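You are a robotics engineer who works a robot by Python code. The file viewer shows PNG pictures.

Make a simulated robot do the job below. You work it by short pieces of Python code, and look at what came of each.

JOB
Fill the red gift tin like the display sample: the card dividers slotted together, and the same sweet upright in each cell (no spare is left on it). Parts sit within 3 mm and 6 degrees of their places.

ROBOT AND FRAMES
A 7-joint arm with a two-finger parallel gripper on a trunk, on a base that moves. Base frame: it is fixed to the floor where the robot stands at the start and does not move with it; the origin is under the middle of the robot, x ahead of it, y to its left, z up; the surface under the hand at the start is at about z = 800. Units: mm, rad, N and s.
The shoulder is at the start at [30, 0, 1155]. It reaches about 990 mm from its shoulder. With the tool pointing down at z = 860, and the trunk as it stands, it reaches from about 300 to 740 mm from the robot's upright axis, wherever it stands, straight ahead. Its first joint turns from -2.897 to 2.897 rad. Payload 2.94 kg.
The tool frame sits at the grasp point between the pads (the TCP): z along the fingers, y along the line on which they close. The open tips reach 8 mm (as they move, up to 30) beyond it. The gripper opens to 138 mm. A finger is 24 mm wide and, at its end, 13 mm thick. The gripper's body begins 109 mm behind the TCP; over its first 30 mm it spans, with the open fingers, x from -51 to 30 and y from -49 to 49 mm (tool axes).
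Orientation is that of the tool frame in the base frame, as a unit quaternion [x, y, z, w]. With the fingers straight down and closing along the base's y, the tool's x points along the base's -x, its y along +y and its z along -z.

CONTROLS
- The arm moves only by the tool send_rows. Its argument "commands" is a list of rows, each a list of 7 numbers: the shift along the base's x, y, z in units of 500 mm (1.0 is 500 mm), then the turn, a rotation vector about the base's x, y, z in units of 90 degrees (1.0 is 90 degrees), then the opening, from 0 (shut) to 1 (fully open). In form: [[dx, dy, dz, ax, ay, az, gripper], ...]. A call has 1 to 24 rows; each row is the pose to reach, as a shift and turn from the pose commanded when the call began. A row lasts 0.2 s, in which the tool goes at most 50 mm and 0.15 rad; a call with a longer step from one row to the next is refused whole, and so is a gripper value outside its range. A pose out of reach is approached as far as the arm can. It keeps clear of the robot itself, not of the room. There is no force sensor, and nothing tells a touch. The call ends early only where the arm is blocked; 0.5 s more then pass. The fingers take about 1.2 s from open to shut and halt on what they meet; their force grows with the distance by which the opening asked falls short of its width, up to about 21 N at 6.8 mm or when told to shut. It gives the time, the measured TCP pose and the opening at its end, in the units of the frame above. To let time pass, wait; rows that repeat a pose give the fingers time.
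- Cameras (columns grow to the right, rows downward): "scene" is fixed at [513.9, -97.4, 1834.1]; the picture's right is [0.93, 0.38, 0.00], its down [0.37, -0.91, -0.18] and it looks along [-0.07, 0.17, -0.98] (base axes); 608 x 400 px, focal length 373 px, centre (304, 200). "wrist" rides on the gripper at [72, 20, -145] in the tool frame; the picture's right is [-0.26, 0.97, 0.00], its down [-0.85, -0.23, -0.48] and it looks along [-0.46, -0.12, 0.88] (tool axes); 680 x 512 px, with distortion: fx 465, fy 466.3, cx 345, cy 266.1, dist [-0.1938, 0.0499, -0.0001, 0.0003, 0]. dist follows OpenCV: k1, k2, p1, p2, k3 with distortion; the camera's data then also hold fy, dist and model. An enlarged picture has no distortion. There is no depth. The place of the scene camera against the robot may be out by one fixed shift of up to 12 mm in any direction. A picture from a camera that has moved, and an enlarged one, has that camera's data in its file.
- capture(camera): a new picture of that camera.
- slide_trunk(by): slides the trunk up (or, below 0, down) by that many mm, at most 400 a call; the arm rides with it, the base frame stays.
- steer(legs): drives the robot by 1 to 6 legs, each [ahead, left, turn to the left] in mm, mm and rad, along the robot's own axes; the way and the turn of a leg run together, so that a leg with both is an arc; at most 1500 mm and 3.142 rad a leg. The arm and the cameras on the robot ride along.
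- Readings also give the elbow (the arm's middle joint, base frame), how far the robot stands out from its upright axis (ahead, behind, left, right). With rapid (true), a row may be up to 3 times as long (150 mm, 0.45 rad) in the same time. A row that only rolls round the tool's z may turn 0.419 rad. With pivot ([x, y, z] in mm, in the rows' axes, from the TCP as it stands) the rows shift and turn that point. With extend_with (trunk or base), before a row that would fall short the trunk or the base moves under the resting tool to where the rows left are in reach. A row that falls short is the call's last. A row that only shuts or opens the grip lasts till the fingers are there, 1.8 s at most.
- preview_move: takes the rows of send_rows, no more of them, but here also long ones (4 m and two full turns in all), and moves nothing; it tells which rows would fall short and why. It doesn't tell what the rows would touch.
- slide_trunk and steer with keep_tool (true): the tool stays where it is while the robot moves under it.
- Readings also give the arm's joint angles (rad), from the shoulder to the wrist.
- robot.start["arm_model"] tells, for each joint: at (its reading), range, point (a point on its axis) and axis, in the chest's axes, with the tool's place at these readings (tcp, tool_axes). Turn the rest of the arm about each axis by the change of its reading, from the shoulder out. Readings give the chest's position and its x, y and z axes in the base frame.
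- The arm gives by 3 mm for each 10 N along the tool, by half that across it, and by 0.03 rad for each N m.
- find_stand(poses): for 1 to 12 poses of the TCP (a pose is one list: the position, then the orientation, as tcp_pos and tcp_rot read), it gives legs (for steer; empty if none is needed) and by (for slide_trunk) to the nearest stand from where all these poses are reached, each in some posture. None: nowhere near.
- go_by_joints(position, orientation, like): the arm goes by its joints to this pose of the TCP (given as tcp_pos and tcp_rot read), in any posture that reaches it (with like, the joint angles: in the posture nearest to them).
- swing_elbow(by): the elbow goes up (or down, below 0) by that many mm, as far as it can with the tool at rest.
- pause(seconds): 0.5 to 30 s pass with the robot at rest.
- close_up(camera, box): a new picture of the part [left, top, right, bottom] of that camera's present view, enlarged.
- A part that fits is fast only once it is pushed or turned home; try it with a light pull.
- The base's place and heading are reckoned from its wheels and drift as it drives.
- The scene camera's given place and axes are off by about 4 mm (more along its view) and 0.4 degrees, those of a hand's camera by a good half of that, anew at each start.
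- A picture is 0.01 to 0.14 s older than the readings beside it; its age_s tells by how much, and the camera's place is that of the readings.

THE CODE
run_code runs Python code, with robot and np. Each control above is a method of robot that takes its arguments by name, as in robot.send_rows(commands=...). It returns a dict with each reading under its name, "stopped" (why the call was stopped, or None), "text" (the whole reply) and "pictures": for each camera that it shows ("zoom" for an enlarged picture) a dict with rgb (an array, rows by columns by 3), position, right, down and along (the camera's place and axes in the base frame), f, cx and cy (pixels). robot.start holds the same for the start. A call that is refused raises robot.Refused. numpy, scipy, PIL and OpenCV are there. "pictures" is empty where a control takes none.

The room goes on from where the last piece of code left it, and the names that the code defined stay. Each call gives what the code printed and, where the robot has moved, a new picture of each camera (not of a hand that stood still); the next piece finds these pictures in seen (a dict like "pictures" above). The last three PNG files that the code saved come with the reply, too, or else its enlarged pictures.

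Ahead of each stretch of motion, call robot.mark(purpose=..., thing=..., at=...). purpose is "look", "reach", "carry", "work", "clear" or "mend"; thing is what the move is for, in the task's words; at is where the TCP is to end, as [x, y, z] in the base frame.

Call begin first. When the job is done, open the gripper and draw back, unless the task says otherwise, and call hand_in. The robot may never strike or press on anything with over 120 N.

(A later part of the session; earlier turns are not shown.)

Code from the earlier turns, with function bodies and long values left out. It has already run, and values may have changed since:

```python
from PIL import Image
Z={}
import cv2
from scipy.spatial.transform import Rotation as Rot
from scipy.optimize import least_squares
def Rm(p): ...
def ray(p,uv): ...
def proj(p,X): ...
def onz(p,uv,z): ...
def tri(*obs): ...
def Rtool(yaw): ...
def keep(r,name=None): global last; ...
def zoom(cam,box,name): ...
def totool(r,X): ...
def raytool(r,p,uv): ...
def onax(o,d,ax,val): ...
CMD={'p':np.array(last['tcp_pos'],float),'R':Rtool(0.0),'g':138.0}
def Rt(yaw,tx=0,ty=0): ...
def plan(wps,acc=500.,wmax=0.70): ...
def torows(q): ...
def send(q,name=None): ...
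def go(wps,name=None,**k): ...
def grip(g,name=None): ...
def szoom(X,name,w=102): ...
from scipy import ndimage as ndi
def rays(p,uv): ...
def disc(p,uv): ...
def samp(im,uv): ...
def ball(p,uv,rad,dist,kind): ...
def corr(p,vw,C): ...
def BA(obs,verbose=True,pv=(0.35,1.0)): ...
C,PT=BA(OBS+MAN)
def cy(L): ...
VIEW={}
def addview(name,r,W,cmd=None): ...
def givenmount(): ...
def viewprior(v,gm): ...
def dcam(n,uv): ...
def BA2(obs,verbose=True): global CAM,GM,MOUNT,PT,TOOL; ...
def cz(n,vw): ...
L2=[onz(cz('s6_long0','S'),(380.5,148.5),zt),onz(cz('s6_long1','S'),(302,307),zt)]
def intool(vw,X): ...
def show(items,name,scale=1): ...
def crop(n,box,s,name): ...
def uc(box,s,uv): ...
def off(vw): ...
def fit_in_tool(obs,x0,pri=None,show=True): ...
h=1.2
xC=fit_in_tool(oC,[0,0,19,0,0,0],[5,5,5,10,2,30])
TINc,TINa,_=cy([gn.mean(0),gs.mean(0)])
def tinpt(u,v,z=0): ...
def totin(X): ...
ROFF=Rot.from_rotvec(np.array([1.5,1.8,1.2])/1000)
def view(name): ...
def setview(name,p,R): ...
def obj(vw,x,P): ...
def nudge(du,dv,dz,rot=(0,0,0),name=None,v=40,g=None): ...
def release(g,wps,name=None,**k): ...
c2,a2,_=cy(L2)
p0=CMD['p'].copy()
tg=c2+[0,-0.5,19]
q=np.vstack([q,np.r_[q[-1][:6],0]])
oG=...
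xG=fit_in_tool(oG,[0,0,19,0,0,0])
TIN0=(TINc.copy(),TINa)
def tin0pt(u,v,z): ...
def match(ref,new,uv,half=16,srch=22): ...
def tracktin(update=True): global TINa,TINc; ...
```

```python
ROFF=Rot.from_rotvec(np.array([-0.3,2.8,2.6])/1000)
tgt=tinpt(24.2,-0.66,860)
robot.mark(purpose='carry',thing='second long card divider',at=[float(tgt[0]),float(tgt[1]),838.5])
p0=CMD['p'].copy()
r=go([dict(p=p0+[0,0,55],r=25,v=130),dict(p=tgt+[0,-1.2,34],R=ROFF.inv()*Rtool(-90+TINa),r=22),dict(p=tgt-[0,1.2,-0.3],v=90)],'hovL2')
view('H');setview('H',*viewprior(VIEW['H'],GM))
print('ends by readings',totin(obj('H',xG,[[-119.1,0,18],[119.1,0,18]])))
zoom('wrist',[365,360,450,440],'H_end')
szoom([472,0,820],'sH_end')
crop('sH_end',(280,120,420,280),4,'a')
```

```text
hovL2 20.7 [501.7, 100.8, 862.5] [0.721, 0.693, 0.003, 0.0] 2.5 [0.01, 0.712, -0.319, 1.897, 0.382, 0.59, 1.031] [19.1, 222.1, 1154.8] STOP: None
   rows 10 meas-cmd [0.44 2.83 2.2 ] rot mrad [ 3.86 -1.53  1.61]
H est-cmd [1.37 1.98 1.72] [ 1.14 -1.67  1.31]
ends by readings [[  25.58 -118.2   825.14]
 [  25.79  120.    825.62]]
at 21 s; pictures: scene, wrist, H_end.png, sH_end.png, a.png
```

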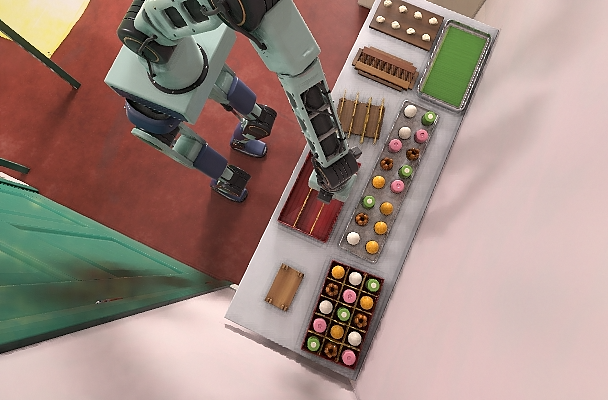

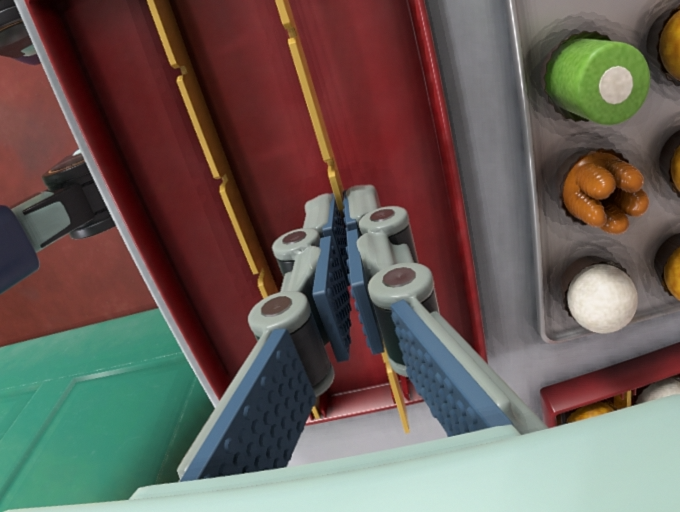

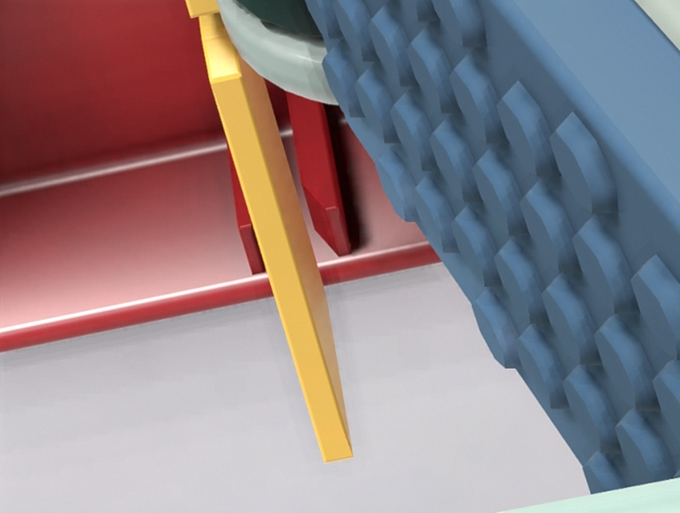

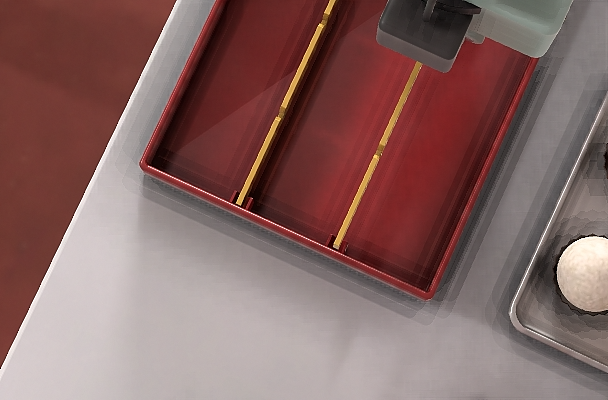

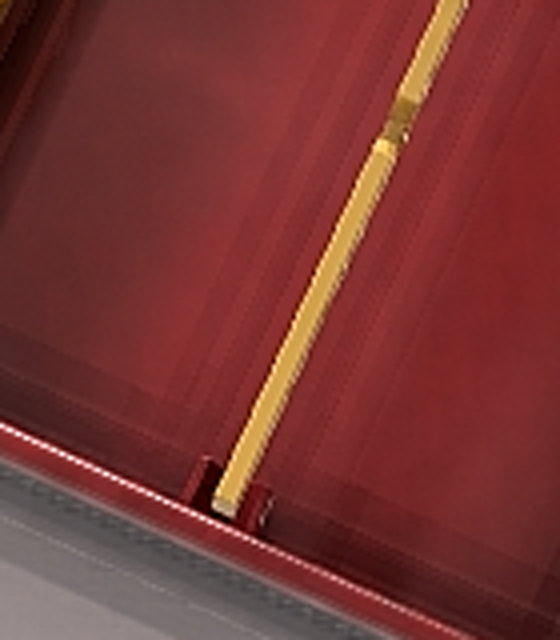

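```python
def localize(vw,obs,show=True):
    """obs: (zoom, uv, X, sigma)"""
    p0,R0=viewprior(VIEW[vw],GM)
    D=np.array([MOUNT[1].apply(dcam(o[0],o[1])) for o in obs]);P=np.array([o[2] for o in obs],float);sg=np.array([o[3] for o in obs])
    def f(x):
        R=Rot.from_rotvec(x[3:]/1000)*R0;c=R.inv().apply(P-p0-x[:3])-MOUNT[0]
        e=(c-D*(c*D).sum(1)[:,None])/sg[:,None];return np.r_[e.ravel(),x/np.array([.7,.7,.7,1.5,1.5,1.5])]
    s=least_squares(f,np.zeros(6)+1e-3,loss='soft_l1',f_scale=2);x=s.x
    setview(vw,p0+x[:3],Rot.from_rotvec(x[3:]/1000)*R0)
    if show: print(vw,'corr',x,'res',np.linalg.norm(s.fun[:-6].reshape(-1,3),axis=1)*sg,'true-cmd',TOOL[vw][0]-CMD['p'],(TOOL[vw][1]*CMD['R'].inv()).as_rotvec()*1000)
def wzoom(vw,X,name,w=120):
    uv=proj(cz('raw'+vw,vw),X)[0];hh=w*512/680
    l=np.clip(uv[0]-w/2,0,680-w);t=np.clip(uv[1]-hh/2,0,512-hh)
    return zoom('wrist',[l,t,l+w,t+hh],name)
def sweetobs(vw,keys):
    out=[]
    for k in keys:
        n=vw+'_'+k;wzoom(vw,PT[k],n,w=130);p=cz(n,vw);uv=proj(p,PT[k])[0]
        if k.lstrip('s')[0]=='G':
            im=p['rgb'].astype(float);m=(im[...,2]/(im[...,1]+1)>0.75)&(im.sum(2)>330);lab,_=ndi.label(m);l=lab[int(uv[1]),int(uv[0])]
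            if l: c=ndi.center_of_mass(lab==l);out.append((n,(c[1],c[0]),PT[k],0.15))
        else:
            b=ball(p,uv,17,np.linalg.norm(PT[k]-p['position']),k.lstrip('s')[0])
            if b is not None and b[2]<0.015: out.append((n,b[0],PT[k],0.15))
    return out
ob=sweetobs('H',['G3','W3'])
ob+=[('H_end',(331,209),tinpt(28.1,-114.05,819.8),0.2),('H_end',(244,227),tinpt(20.35,-114.05,819.8),0.2)]
localize('H',ob)
print('ends',totin(obj('H',xG,[[-119.1,0,18],[119.1,0,18],[-72.5,0,0]])))
print('scene',totin(onz(cz('sH_end','S'),uc((280,120),4,(226,498)),843.5)),totin(onz(cz('sH_end','S'),uc((280,120),4,(397,126)),843.5)))
```

```text
H corr [-0.72 -0.9  -0.22 -0.05  1.73  0.74] res [0.08 0.25 0.21 0.21] true-cmd [0.64 1.08 1.5 ] [1.09 0.06 2.05]
ends [[  24.91 -119.13  824.93]
 [  24.95  119.07  825.39]
 [  24.86  -72.56  843.02]]
scene [  25.12 -119.32  843.5 ] [ 25.37 -73.03 843.5 ]
at 21 s; pictures: H_G3.png, H_W3.png
```

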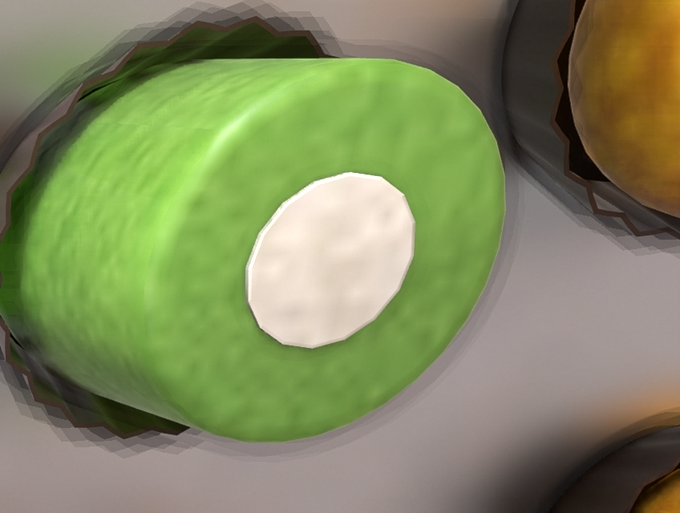

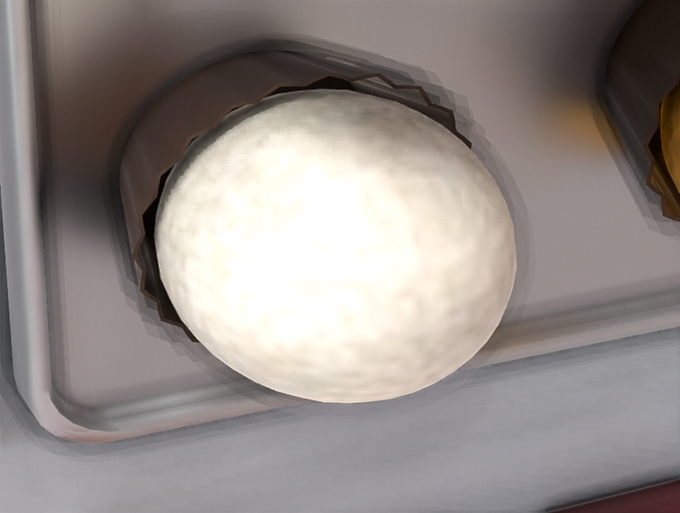

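```python
robot.mark(purpose='work',thing='second long card divider into the guides of the tin',at=[501.3,99.3,838.3])
go([dict(p=CMD['p']+[-0.5,0.2,-7],v=18),dict(p=CMD['p']+[-0.5,0.7,-22.6],v=40)],'inL2')
view('I');setview('I',*viewprior(VIEW['I'],GM))
print('ends by readings',totin(obj('I',xG,[[-119.1,0,18],[119.1,0,18]])))
zoom('wrist',[365,360,450,440],'I_end')
szoom([472,0,820],'sI_end')
zoom('wrist',[260,0,470,170],'I_top')
```

```text
inL2 22.0 [501.3, 99.1, 849.0] [0.721, 0.693, 0.003, 0.005] 2.5 [0.021, 0.742, -0.305, 1.897, 0.396, 0.552, 1.019] [17.7, 222.9, 1154.7] STOP: None
   rows 5 meas-cmd [ 0.54  0.43 11.3 ] rot mrad [-3.36 -8.45  1.6 ]
I est-cmd [ 0.83  0.75 11.06] [-3.04 -7.87  1.56]
ends by readings [[  24.83 -118.92  812.34]
 [  24.98  119.28  811.89]]
at 22 s; pictures: scene, wrist, I_end.png, sI_end.png, I_top.png
```

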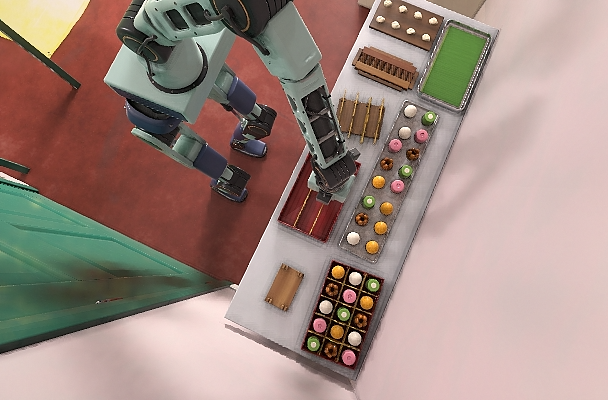

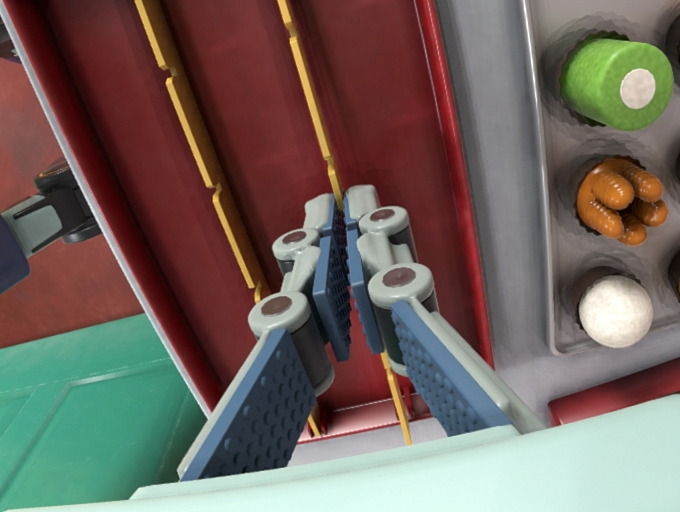

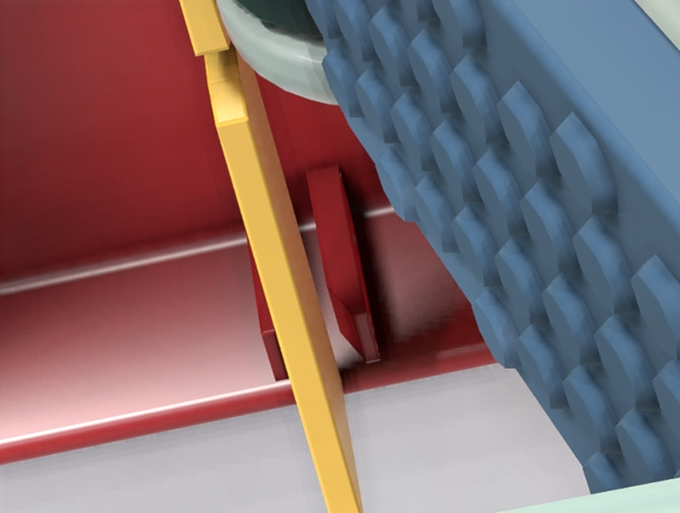

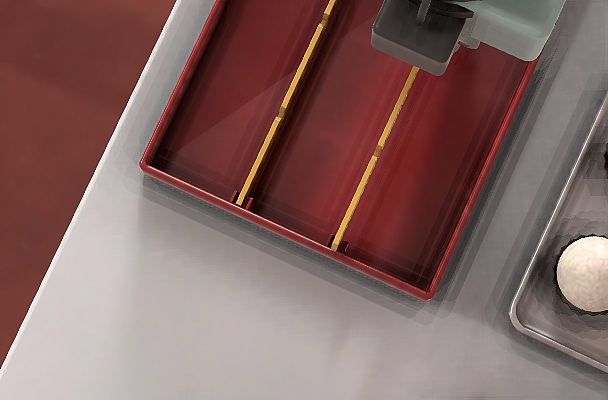

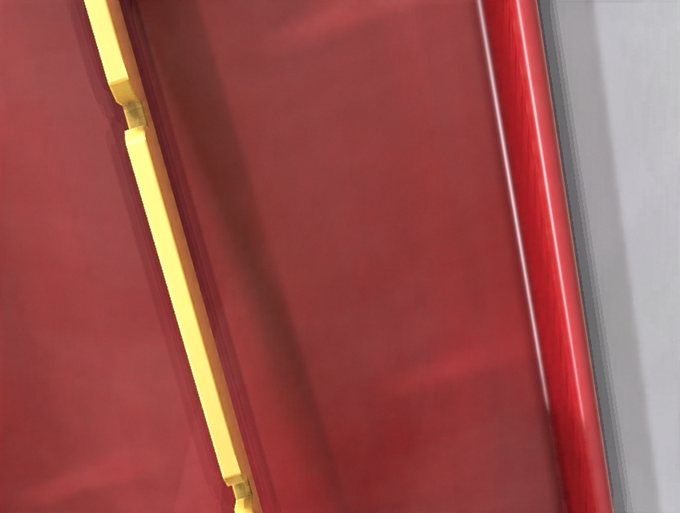

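```python
zoom('wrist',[365,375,460,460],'I_end2')
ob=sweetobs('I',['G3','W3'])
ob+=[('I_end',(363,315),tinpt(28.1,-114.05,819.8),0.2),('I_end',(267,333),tinpt(20.35,-114.05,819.8),0.2)]
localize('I',ob)
zoom('wrist',[290,140,400,240],'I_mid')
Image.fromarray(Z['I_end2']['rgb']).save('a.png');crop('sI_end',(280,120,420,280),4,'b')
```

```text
I corr [-0.79 -0.57 -0.61  0.22  1.44  0.62] res [0.12 0.24 0.4  0.32] true-cmd [ 0.04  0.17 10.44] [-2.82 -6.43  2.18]
at 22 s; pictures: I_mid.png, a.png, b.png
```

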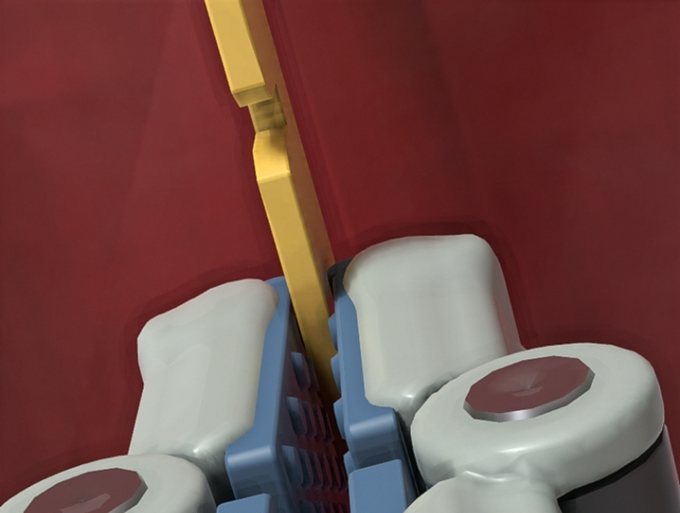

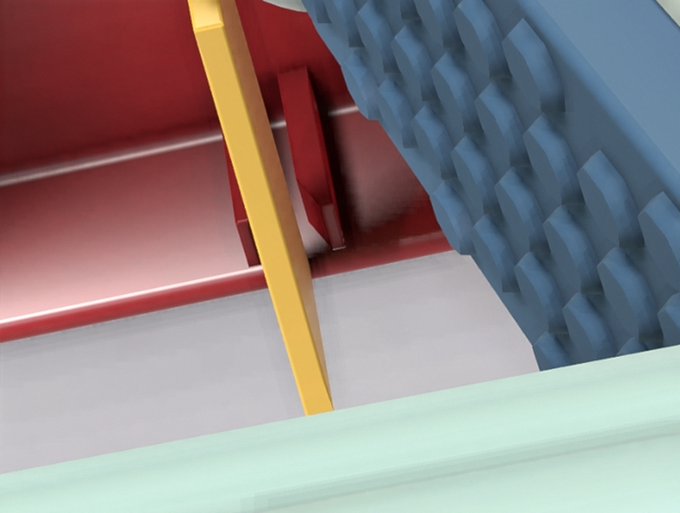

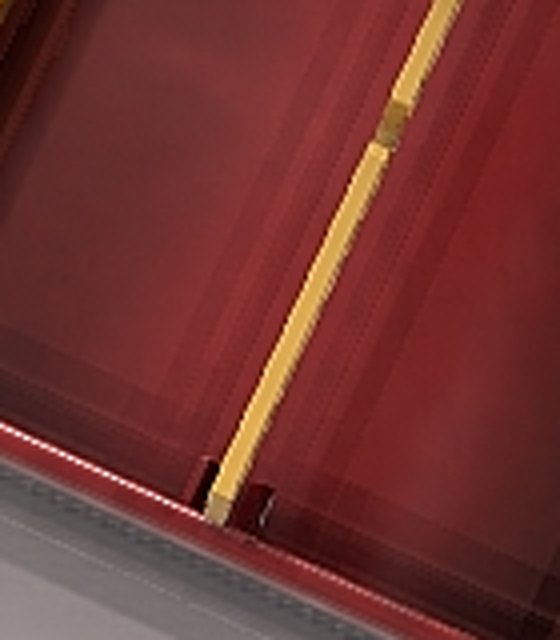

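```python
oI=[('I_top',(109,85),(76.0,-h,0)),('I_top',(129,80),(76,h,0)),('I_top',(127,143),(69.0,-h,0)),('I_top',(147,138),(69,h,0)),('I_mid',(232,94),(27.7,-h,0)),('I_mid',(265,86),(27.7,h,0)),('I_mid',(258,182),(20.7,-h,0)),('I_mid',(290,174),(20.7,h,0)),('I_end',(217,125),(-76,-h,0)),('I_end',(247,120),(-76,h,0)),('I_end',(195,55),(-69,-h,0))]
xI=fit_in_tool(oI,[0,0,19,0,-60,0],[5,5,5,10,60,30])
print(totin(obj('I',xI,[[-119.1,0,18],[119.1,0,18],[-119.1,0,0],[119.1,0,0],[-72.5,0,0]])))
print('scene',totin(onz(cz('sI_end','S'),uc((280,120),4,(222,495)),838)),totin(onz(cz('sI_end','S'),uc((280,120),4,(214,521)),820)),totin(onz(cz('sI_end','S'),uc((280,120),4,(390,126)),835)))
```

```text
pose [  1.3    0.05  18.45   0.42 -73.57  -0.35] +- [0.08 0.05 0.31 9.95 3.98 0.85] res [0.17 0.29 0.4  0.32 0.22 0.28 0.21 0.16 0.15 0.04 0.18]
[[  24.05 -119.86  820.75]
 [  24.23  117.65  802.73]
 [  23.89 -118.5   838.7 ]
 [  24.07  119.01  820.68]
 [  23.93  -72.04  835.17]]
scene [  24.44 -118.75  838.  ] [  24.39 -120.36  820.  ] [ 24.45 -72.26 835.  ]
at 22 s; pictures: none, as the robot has not moved
```

```python
robot.mark(purpose='mend',thing='second long card divider caught on the rim',at=[501.2,100,849.3])
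go([dict(p=CMD['p']+[0,0.2,9],v=50),dict(p=CMD['p']+[0.05,1.0,11.2],v=20)],'mendL2')
view('J');setview('J',*viewprior(VIEW['J'],GM))
zoom('wrist',[365,360,450,440],'J_end')
szoom([472,0,820],'sJ_end')
crop('sJ_end',(280,120,420,280),4,'b')
```

```text
mendL2 22.7 [500.3, 99.8, 848.5] [0.721, 0.693, 0.001, 0.001] 2.5 [0.017, 0.737, -0.309, 1.901, 0.394, 0.562, 1.023] [19.4, 223.7, 1154.8] STOP: None
   rows 2 meas-cmd [-0.51  0.13 -0.4 ] rot mrad [-0.36 -0.03  1.61]
J est-cmd [0.21 0.36 0.12] [-1.19  0.68  0.89]
at 23 s; pictures: scene, wrist, J_end.png, sJ_end.png, b.png
```

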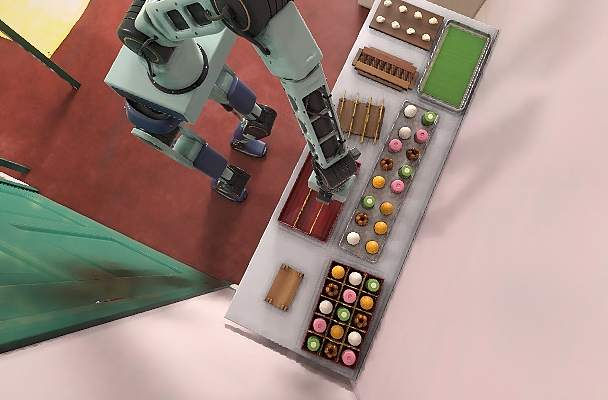

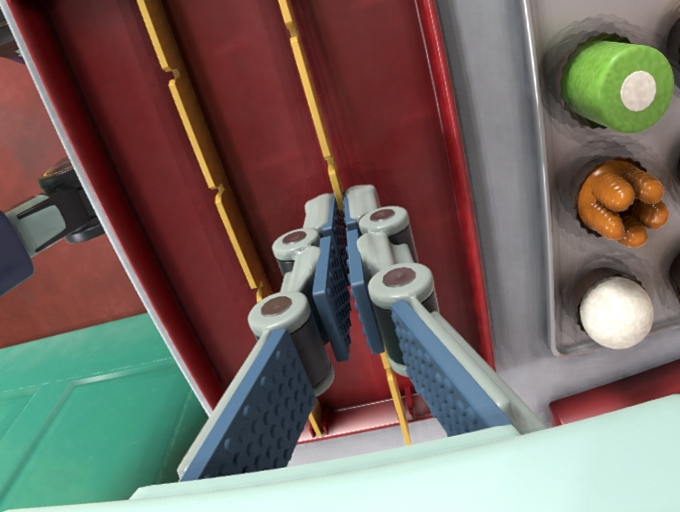

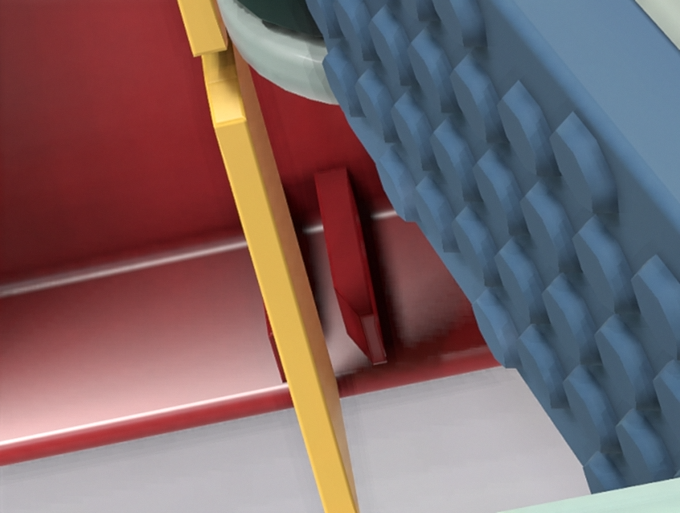

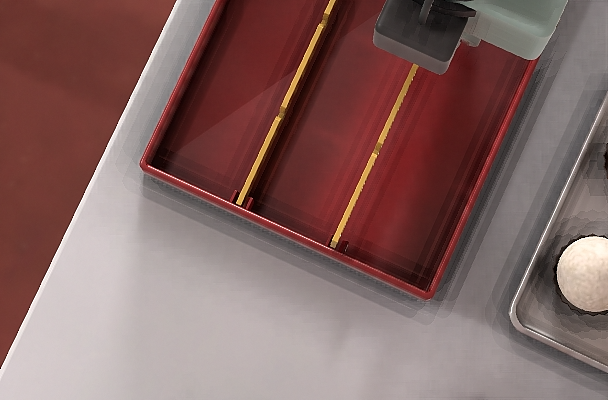

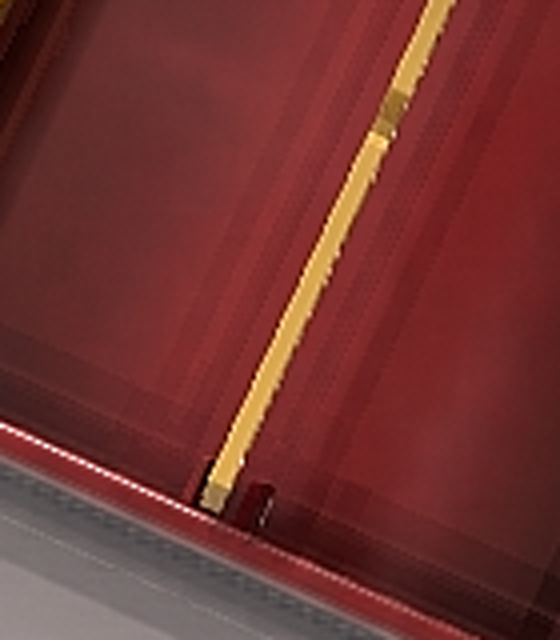

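```python
robot.mark(purpose='work',thing='second long card divider into the guides of the tin',at=[501.2,99.8,838.3])
go([dict(p=CMD['p']+[0.5,0.1,-4],v=15),dict(p=CMD['p']+[0.6,-0.2,-11.3],v=25)],'inL2b')
view('K');setview('K',*viewprior(VIEW['K'],GM))
zoom('wrist',[365,360,450,440],'K_end')
szoom([472,0,820],'sK_end')
zoom('wrist',[260,0,470,170],'K_top')
```

```text
inL2b 23.6 [500.9, 100.4, 837.5] [0.722, 0.692, 0.003, -0.001] 2.5 [0.035, 0.761, -0.291, 1.892, 0.407, 0.546, 1.009] [19.1, 223.7, 1155.2] STOP: None
   rows 3 meas-cmd [-0.51  0.93 -0.1 ] rot mrad [ 5.3  -0.14 -1.21]
K est-cmd [-0.06  1.42  0.22] [ 5.17  0.48 -0.24]
at 24 s; pictures: scene, wrist, K_end.png, sK_end.png, K_top.png
```

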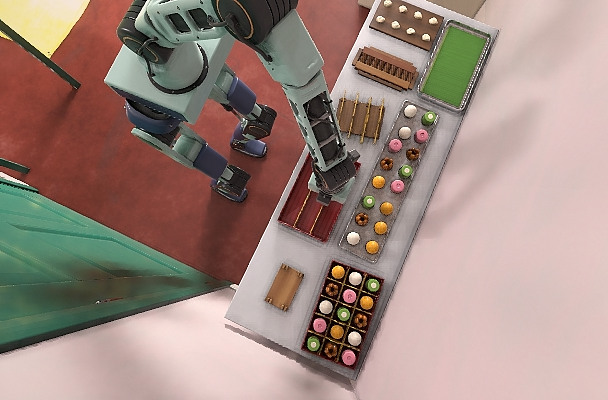

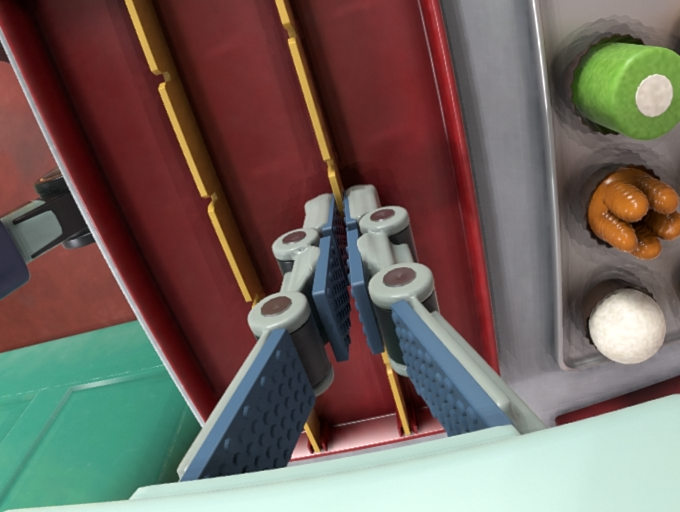

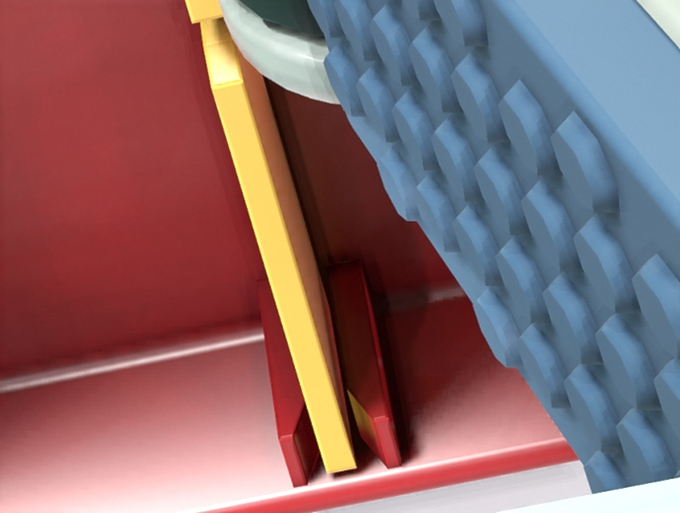

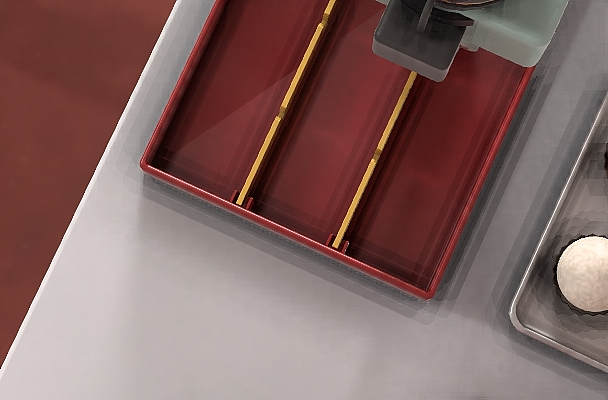

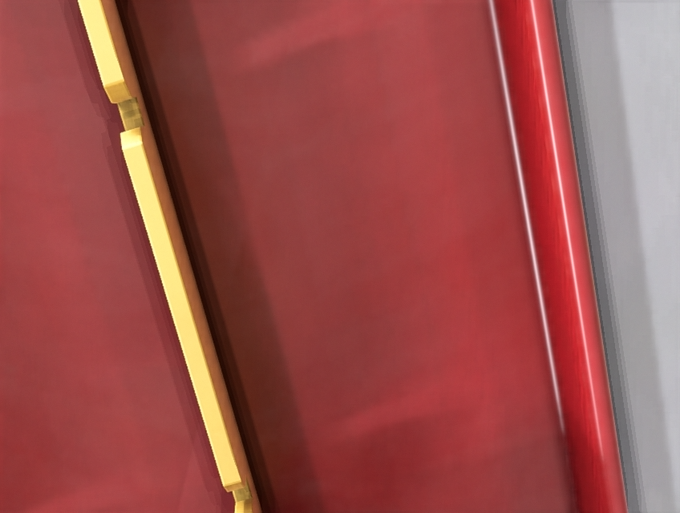

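```python
ob=sweetobs('K',['W3'])+[('K_end',(380,418),tinpt(28.1,-114.05,819.8),0.2),('K_end',(285,436),tinpt(20.35,-114.05,819.8),0.2)]
localize('K',ob)
Image.fromarray(cv2.resize(Z['s6_short2']['rgb'][:,100:500],None,fx=2.5,fy=2.5,interpolation=cv2.INTER_CUBIC)).save('a.png')
crop('w1_short',(70,20,610,500),2,'b')
crop('w_short',(90,30,570,330),2,'c')
```

```text
K corr [-0.26 -1.06  0.71 -0.84  1.86  1.53] res [0.2  0.21 0.3 ] true-cmd [-0.32  0.36  0.93] [4.33 2.35 1.28]
at 24 s; pictures: a.png, b.png, c.png
```

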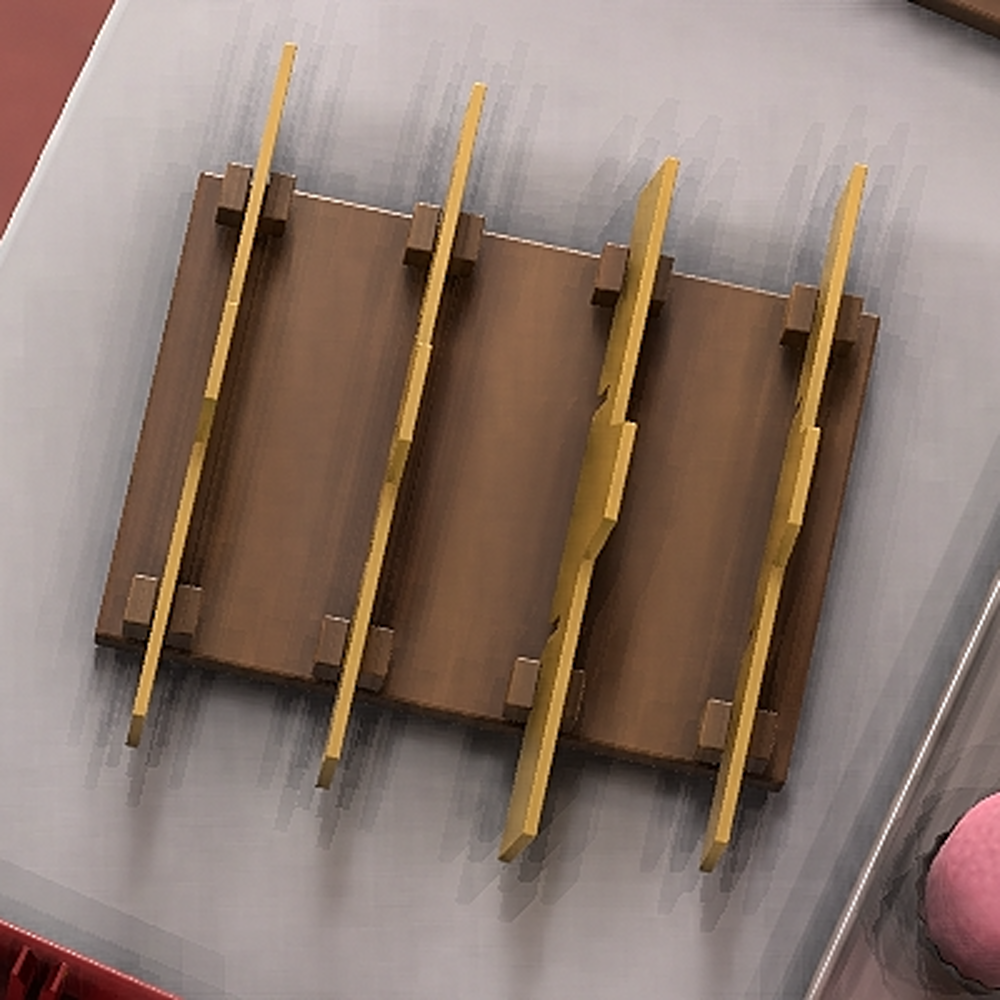

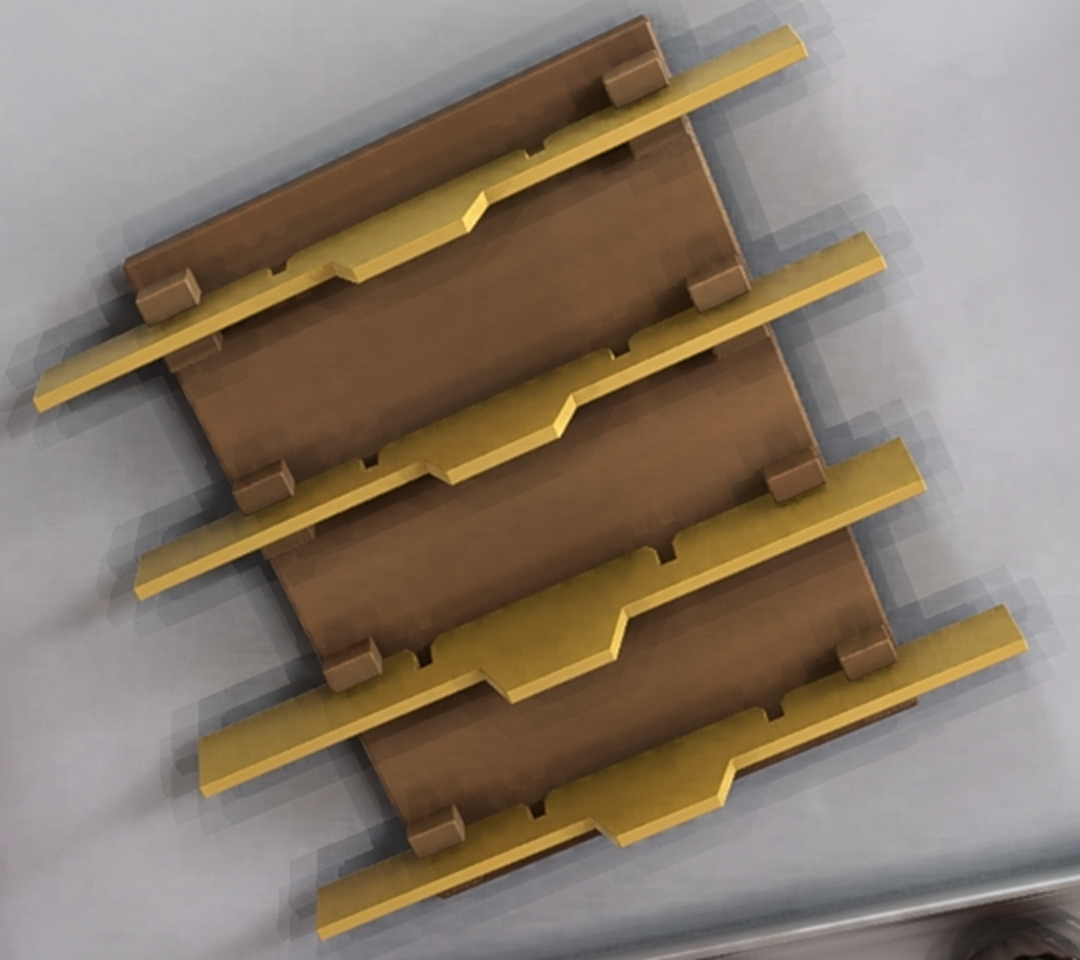

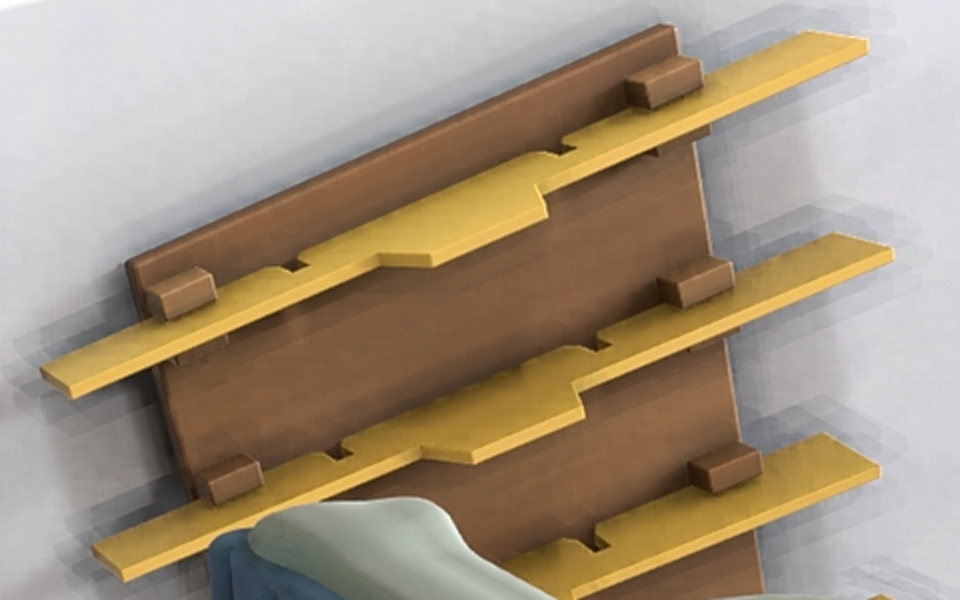

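```python
sc=[[(137,714),(210,399),(234,303),(291,45)],[(329,757),(404,439),(424,346),(479,85)],[(530,834),(610,520),(629,424),(672,160)],[(718,843),(795,523),(813,427),(860,167)]]
w1=[[(37,406),(355,276),(467,225),(804,48)],[(139,593),(451,479),(556,430),(884,261)],[(203,791),(511,697),(613,653),(924,483)],[(320,933),(622,841),(722,798),(1026,642)]]
SH=[]
for a,b in zip(sc,w1):
    P=[]
    for s_,w_ in zip(a,b):
        X,e=tri((cz('s6_short2','S'),uc((100,0),2.5,s_)),(cz('w1_short','1'),uc((70,20),2,w_)));P.append(X);print(X,e)
    P=np.array(P);SH.append(P);c,a_,l=cy([P[3],P[0]]);tc=P[1:3].mean(0)
    d=Rot.from_euler('z',-a_,degrees=True).apply(tc-c)
    print('centre',c,'yaw',a_,'len',l,'tab',tc,d,'tabw',np.linalg.norm(P[1]-P[2]),'lean',np.degrees(np.arctan2(d[0],d[2])))
# bottom corners and slot of the first one
for a,b in [((42,370),(38,376)),((808,31),(790,26)),((289,269),(274,275)),((575,148),(545,151))]:
    print(tri((cz('w_short','0'),uc((90,30),2,a)),(cz('w1_short','1'),uc((70,20),2,b))))
```

```text
[457.58 273.43 821.19] [0.17 0.17]
[447.93 333.45 832.74] [0.06 0.06]
[444.95 353.43 832.58] [0.09 0.09]
[434.81 413.33 820.48] [0.16 0.16]
centre [446.19 343.38 820.83] yaw 9.243999234069975 len 141.74826252066072 tab [446.44 343.44 832.66] [ 0.25  0.02 11.83] tabw 20.203090611105484 lean 1.2268212675762897
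[494.99 279.69 820.51] [0.35 0.35]
[485.45 339.83 833.21] [0.19 0.19]
[482.15 359.2  832.57] [0.12 0.12]
[472.23 419.47 820.71] [0.07 0.07]
centre [483.61 349.58 820.61] yaw 9.249604733902586 len 141.6275091309175 tab [483.8  349.51 832.89] [ 0.18 -0.1  12.28] tabw 19.656058958207822 lean 0.8372896124820649
[535.77 279.48 820.62] [0.19 0.19]
[527.72 339.86 832.11] [0.12 0.12]
[524.25 359.31 832.44] [0.13 0.13]
[512.78 419.29 820.2 ] [0.03 0.03]
centre [524.27 349.38 820.41] yaw 9.33662509757032 len 141.69094266668867 tab [525.98 349.59 832.27] [ 1.72 -0.07 11.86] tabw 19.755342146903867 lean 8.250446604895645
[570.1  291.88 820.22] [0.27 0.27]
[560.66 352.54 832.43] [0.11 0.11]
[557.09 372.04 832.45] [0.08 0.08]
[547.39 431.93 820.04] [0.05 0.05]
centre [558.74 361.91 820.13] yaw 9.209731305292735 len 141.87812513444698 tab [558.88 362.29 832.44] [ 0.19  0.35 12.31] tabw 19.828599067763957 lean 0.9060850595685376
(array([456.25, 272.55, 806.82]), array([0.05, 0.05]))
(array([434.07, 413.51, 802.43]), array([0.16, 0.16]))
(array([449.58, 318.24, 808.8 ]), array([0.24, 0.24]))
(array([441.23, 368.64, 810.98]), array([0.19, 0.19]))
at 24 s; pictures: none, as the robot has not moved
```

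```python
robot.mark(purpose='clear',thing='second long card divider',at=[501,100,880])
grip(20,'relL2')
ROFF=Rot.from_rotvec(np.array([1.0,1.8,2.0])/1000)
def pickshort(i,name,dx=0):
    P=SH[i];c,a,_=cy([P[3],P[0]])
    tg=np.array([c[0]+dx,c[1]-0.5,846.0])
    robot.mark(purpose='reach',thing='short card divider %d'%(i+1),at=[float(x) for x in tg])
    p0=CMD['p'].copy()
    q=plan([dict(p=[p0[0],p0[1],892],r=22,v=160),dict(p=[tg[0],tg[1],896],R=ROFF.inv()*Rtool(-90+a),r=22),dict(p=tg,v=100)])
    q=np.vstack([q,np.r_[q[-1][:6],0]])
    send(q,name);view(name);setview(name,*viewprior(VIEW[name],GM))
    zoom('wrist',[250,0,400,112],name+'_top');zoom('wrist',[290,130,410,250],name+'_mid');zoom('wrist',[345,320,440,400],name+'_bot')
pickshort(0,'S1')
```

```text
relL2 24.2 [501.8, 99.2, 837.0] [0.721, 0.693, 0.002, 0.003] 19.7 [0.028, 0.761, -0.295, 1.897, 0.405, 0.534, 1.012] [19.3, 223.7, 1155.1] STOP: None
   rows 1 meas-cmd [ 0.39 -0.27 -0.6 ] rot mrad [-1.86 -4.24  1.6 ]
S1 27.3 [445.5, 343.2, 847.3] [0.65, 0.76, 0.002, 0.002] 2.5 [-0.517, 0.651, -0.257, 2.093, 0.367, 0.436, 1.391] [19.3, 223.7, 1155.2] STOP: None
   rows 11 meas-cmd [-0.69  0.32  1.3 ] rot mrad [ 1.46 -3.84 -3.62]
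S1 est-cmd [-0.16  0.27  1.55] [ 0.06 -2.96 -3.46]
at 27 s; pictures: scene, wrist, S1_top.png, S1_mid.png, S1_bot.png
```

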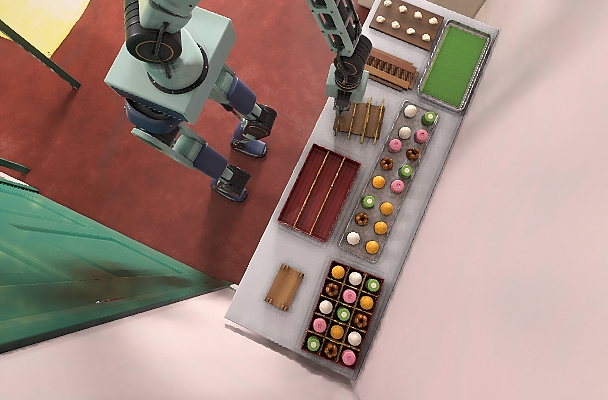

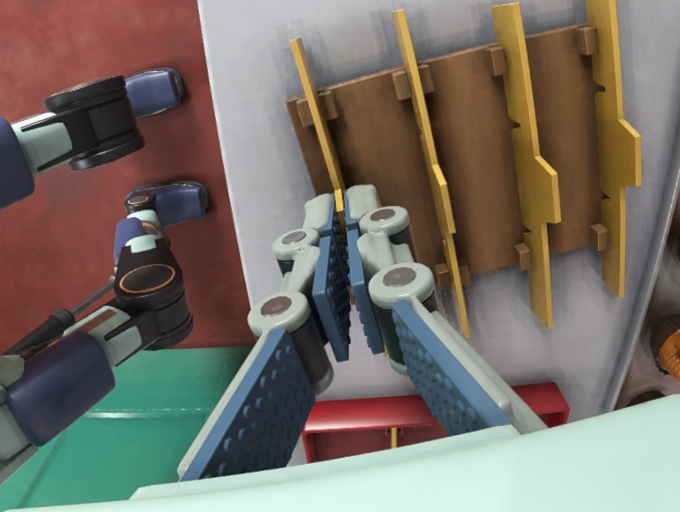

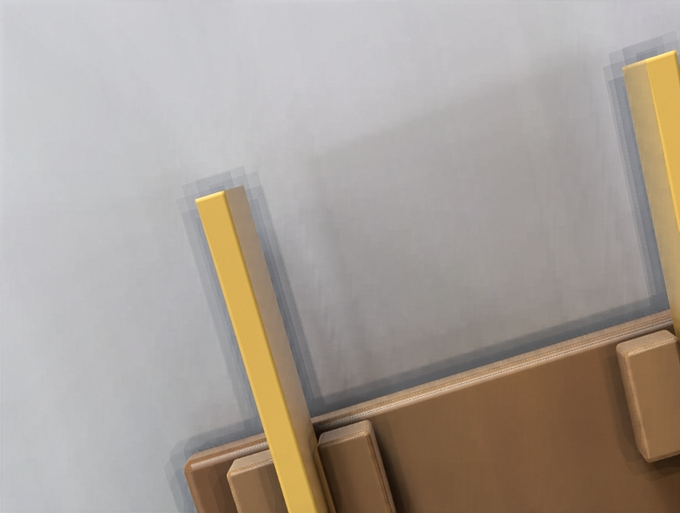

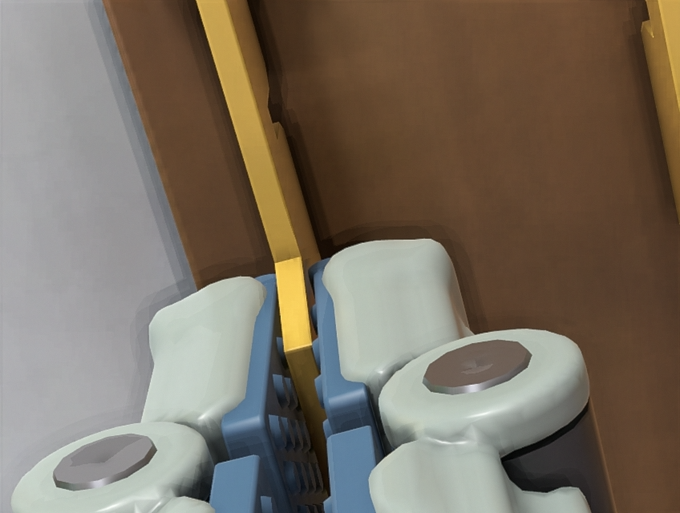

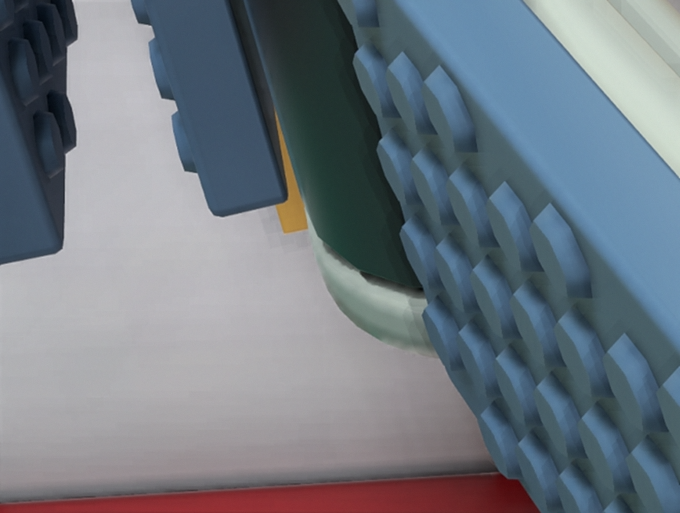

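```python
HL=70.85
xS=fit_in_tool([('S1_top',(195,199),(HL,-h,0)),('S1_top',(224,192),(HL,h,0)),('S1_bot',(284,234),(-HL,-h,0)),('S1_bot',(308,230),(-HL,h,0)),('S1_mid',(285,352),(10,-h,-12)),('S1_mid',(311,346),(10,h,-12))],[0,0,26,0,0,0],[5,5,5,10,10,30])
def mray(n,uv): return MOUNT[0],MOUNT[1].apply(dcam(n,uv))
print('bottom',onax(*mray('S1_top',(244,186)),1,xS[1]+h),'tab base',onax(*mray('S1_mid',(288,259.5)),2,xS[2]))
tracktin()
szoom([474,100,820],'nt2')
slots=[[tinpt(u,v,820)] for u in(-24.2,24.2) for v in(-76,-69,-27.7,-20.7,20.7,27.7,69,76)]
show([(cz('nt1','S'),slots),(cz('nt0','S'),slots)],'a',2)
Image.fromarray(cv2.resize(Z['nt2']['rgb'][:,130:480],None,fx=3,fy=3,interpolation=cv2.INTER_CUBIC)).save('b.png')
```

```text
pose [ 0.07 -0.23 24.8   0.24  3.37  1.16] +- [0.09 0.08 0.24 7.09 2.6  1.28] res [0.08 0.07 0.28 0.29 0.05 0.05]
bottom [70.93  0.97 46.13] tab base [14.11 -0.06 24.8 ]
-73 -121.5 [-0.31 -0.82] 0.993
73 -121.5 [-0.24 -0.33] 0.989
-73 121.5 [-0.93 -0.67] 0.992
73 121.5 [-0.97 -0.32] 0.996
tin [477.11 100.93 820.  ] -2.1854390902473493
at 27 s; pictures: nt2.png, a.png, b.png
```

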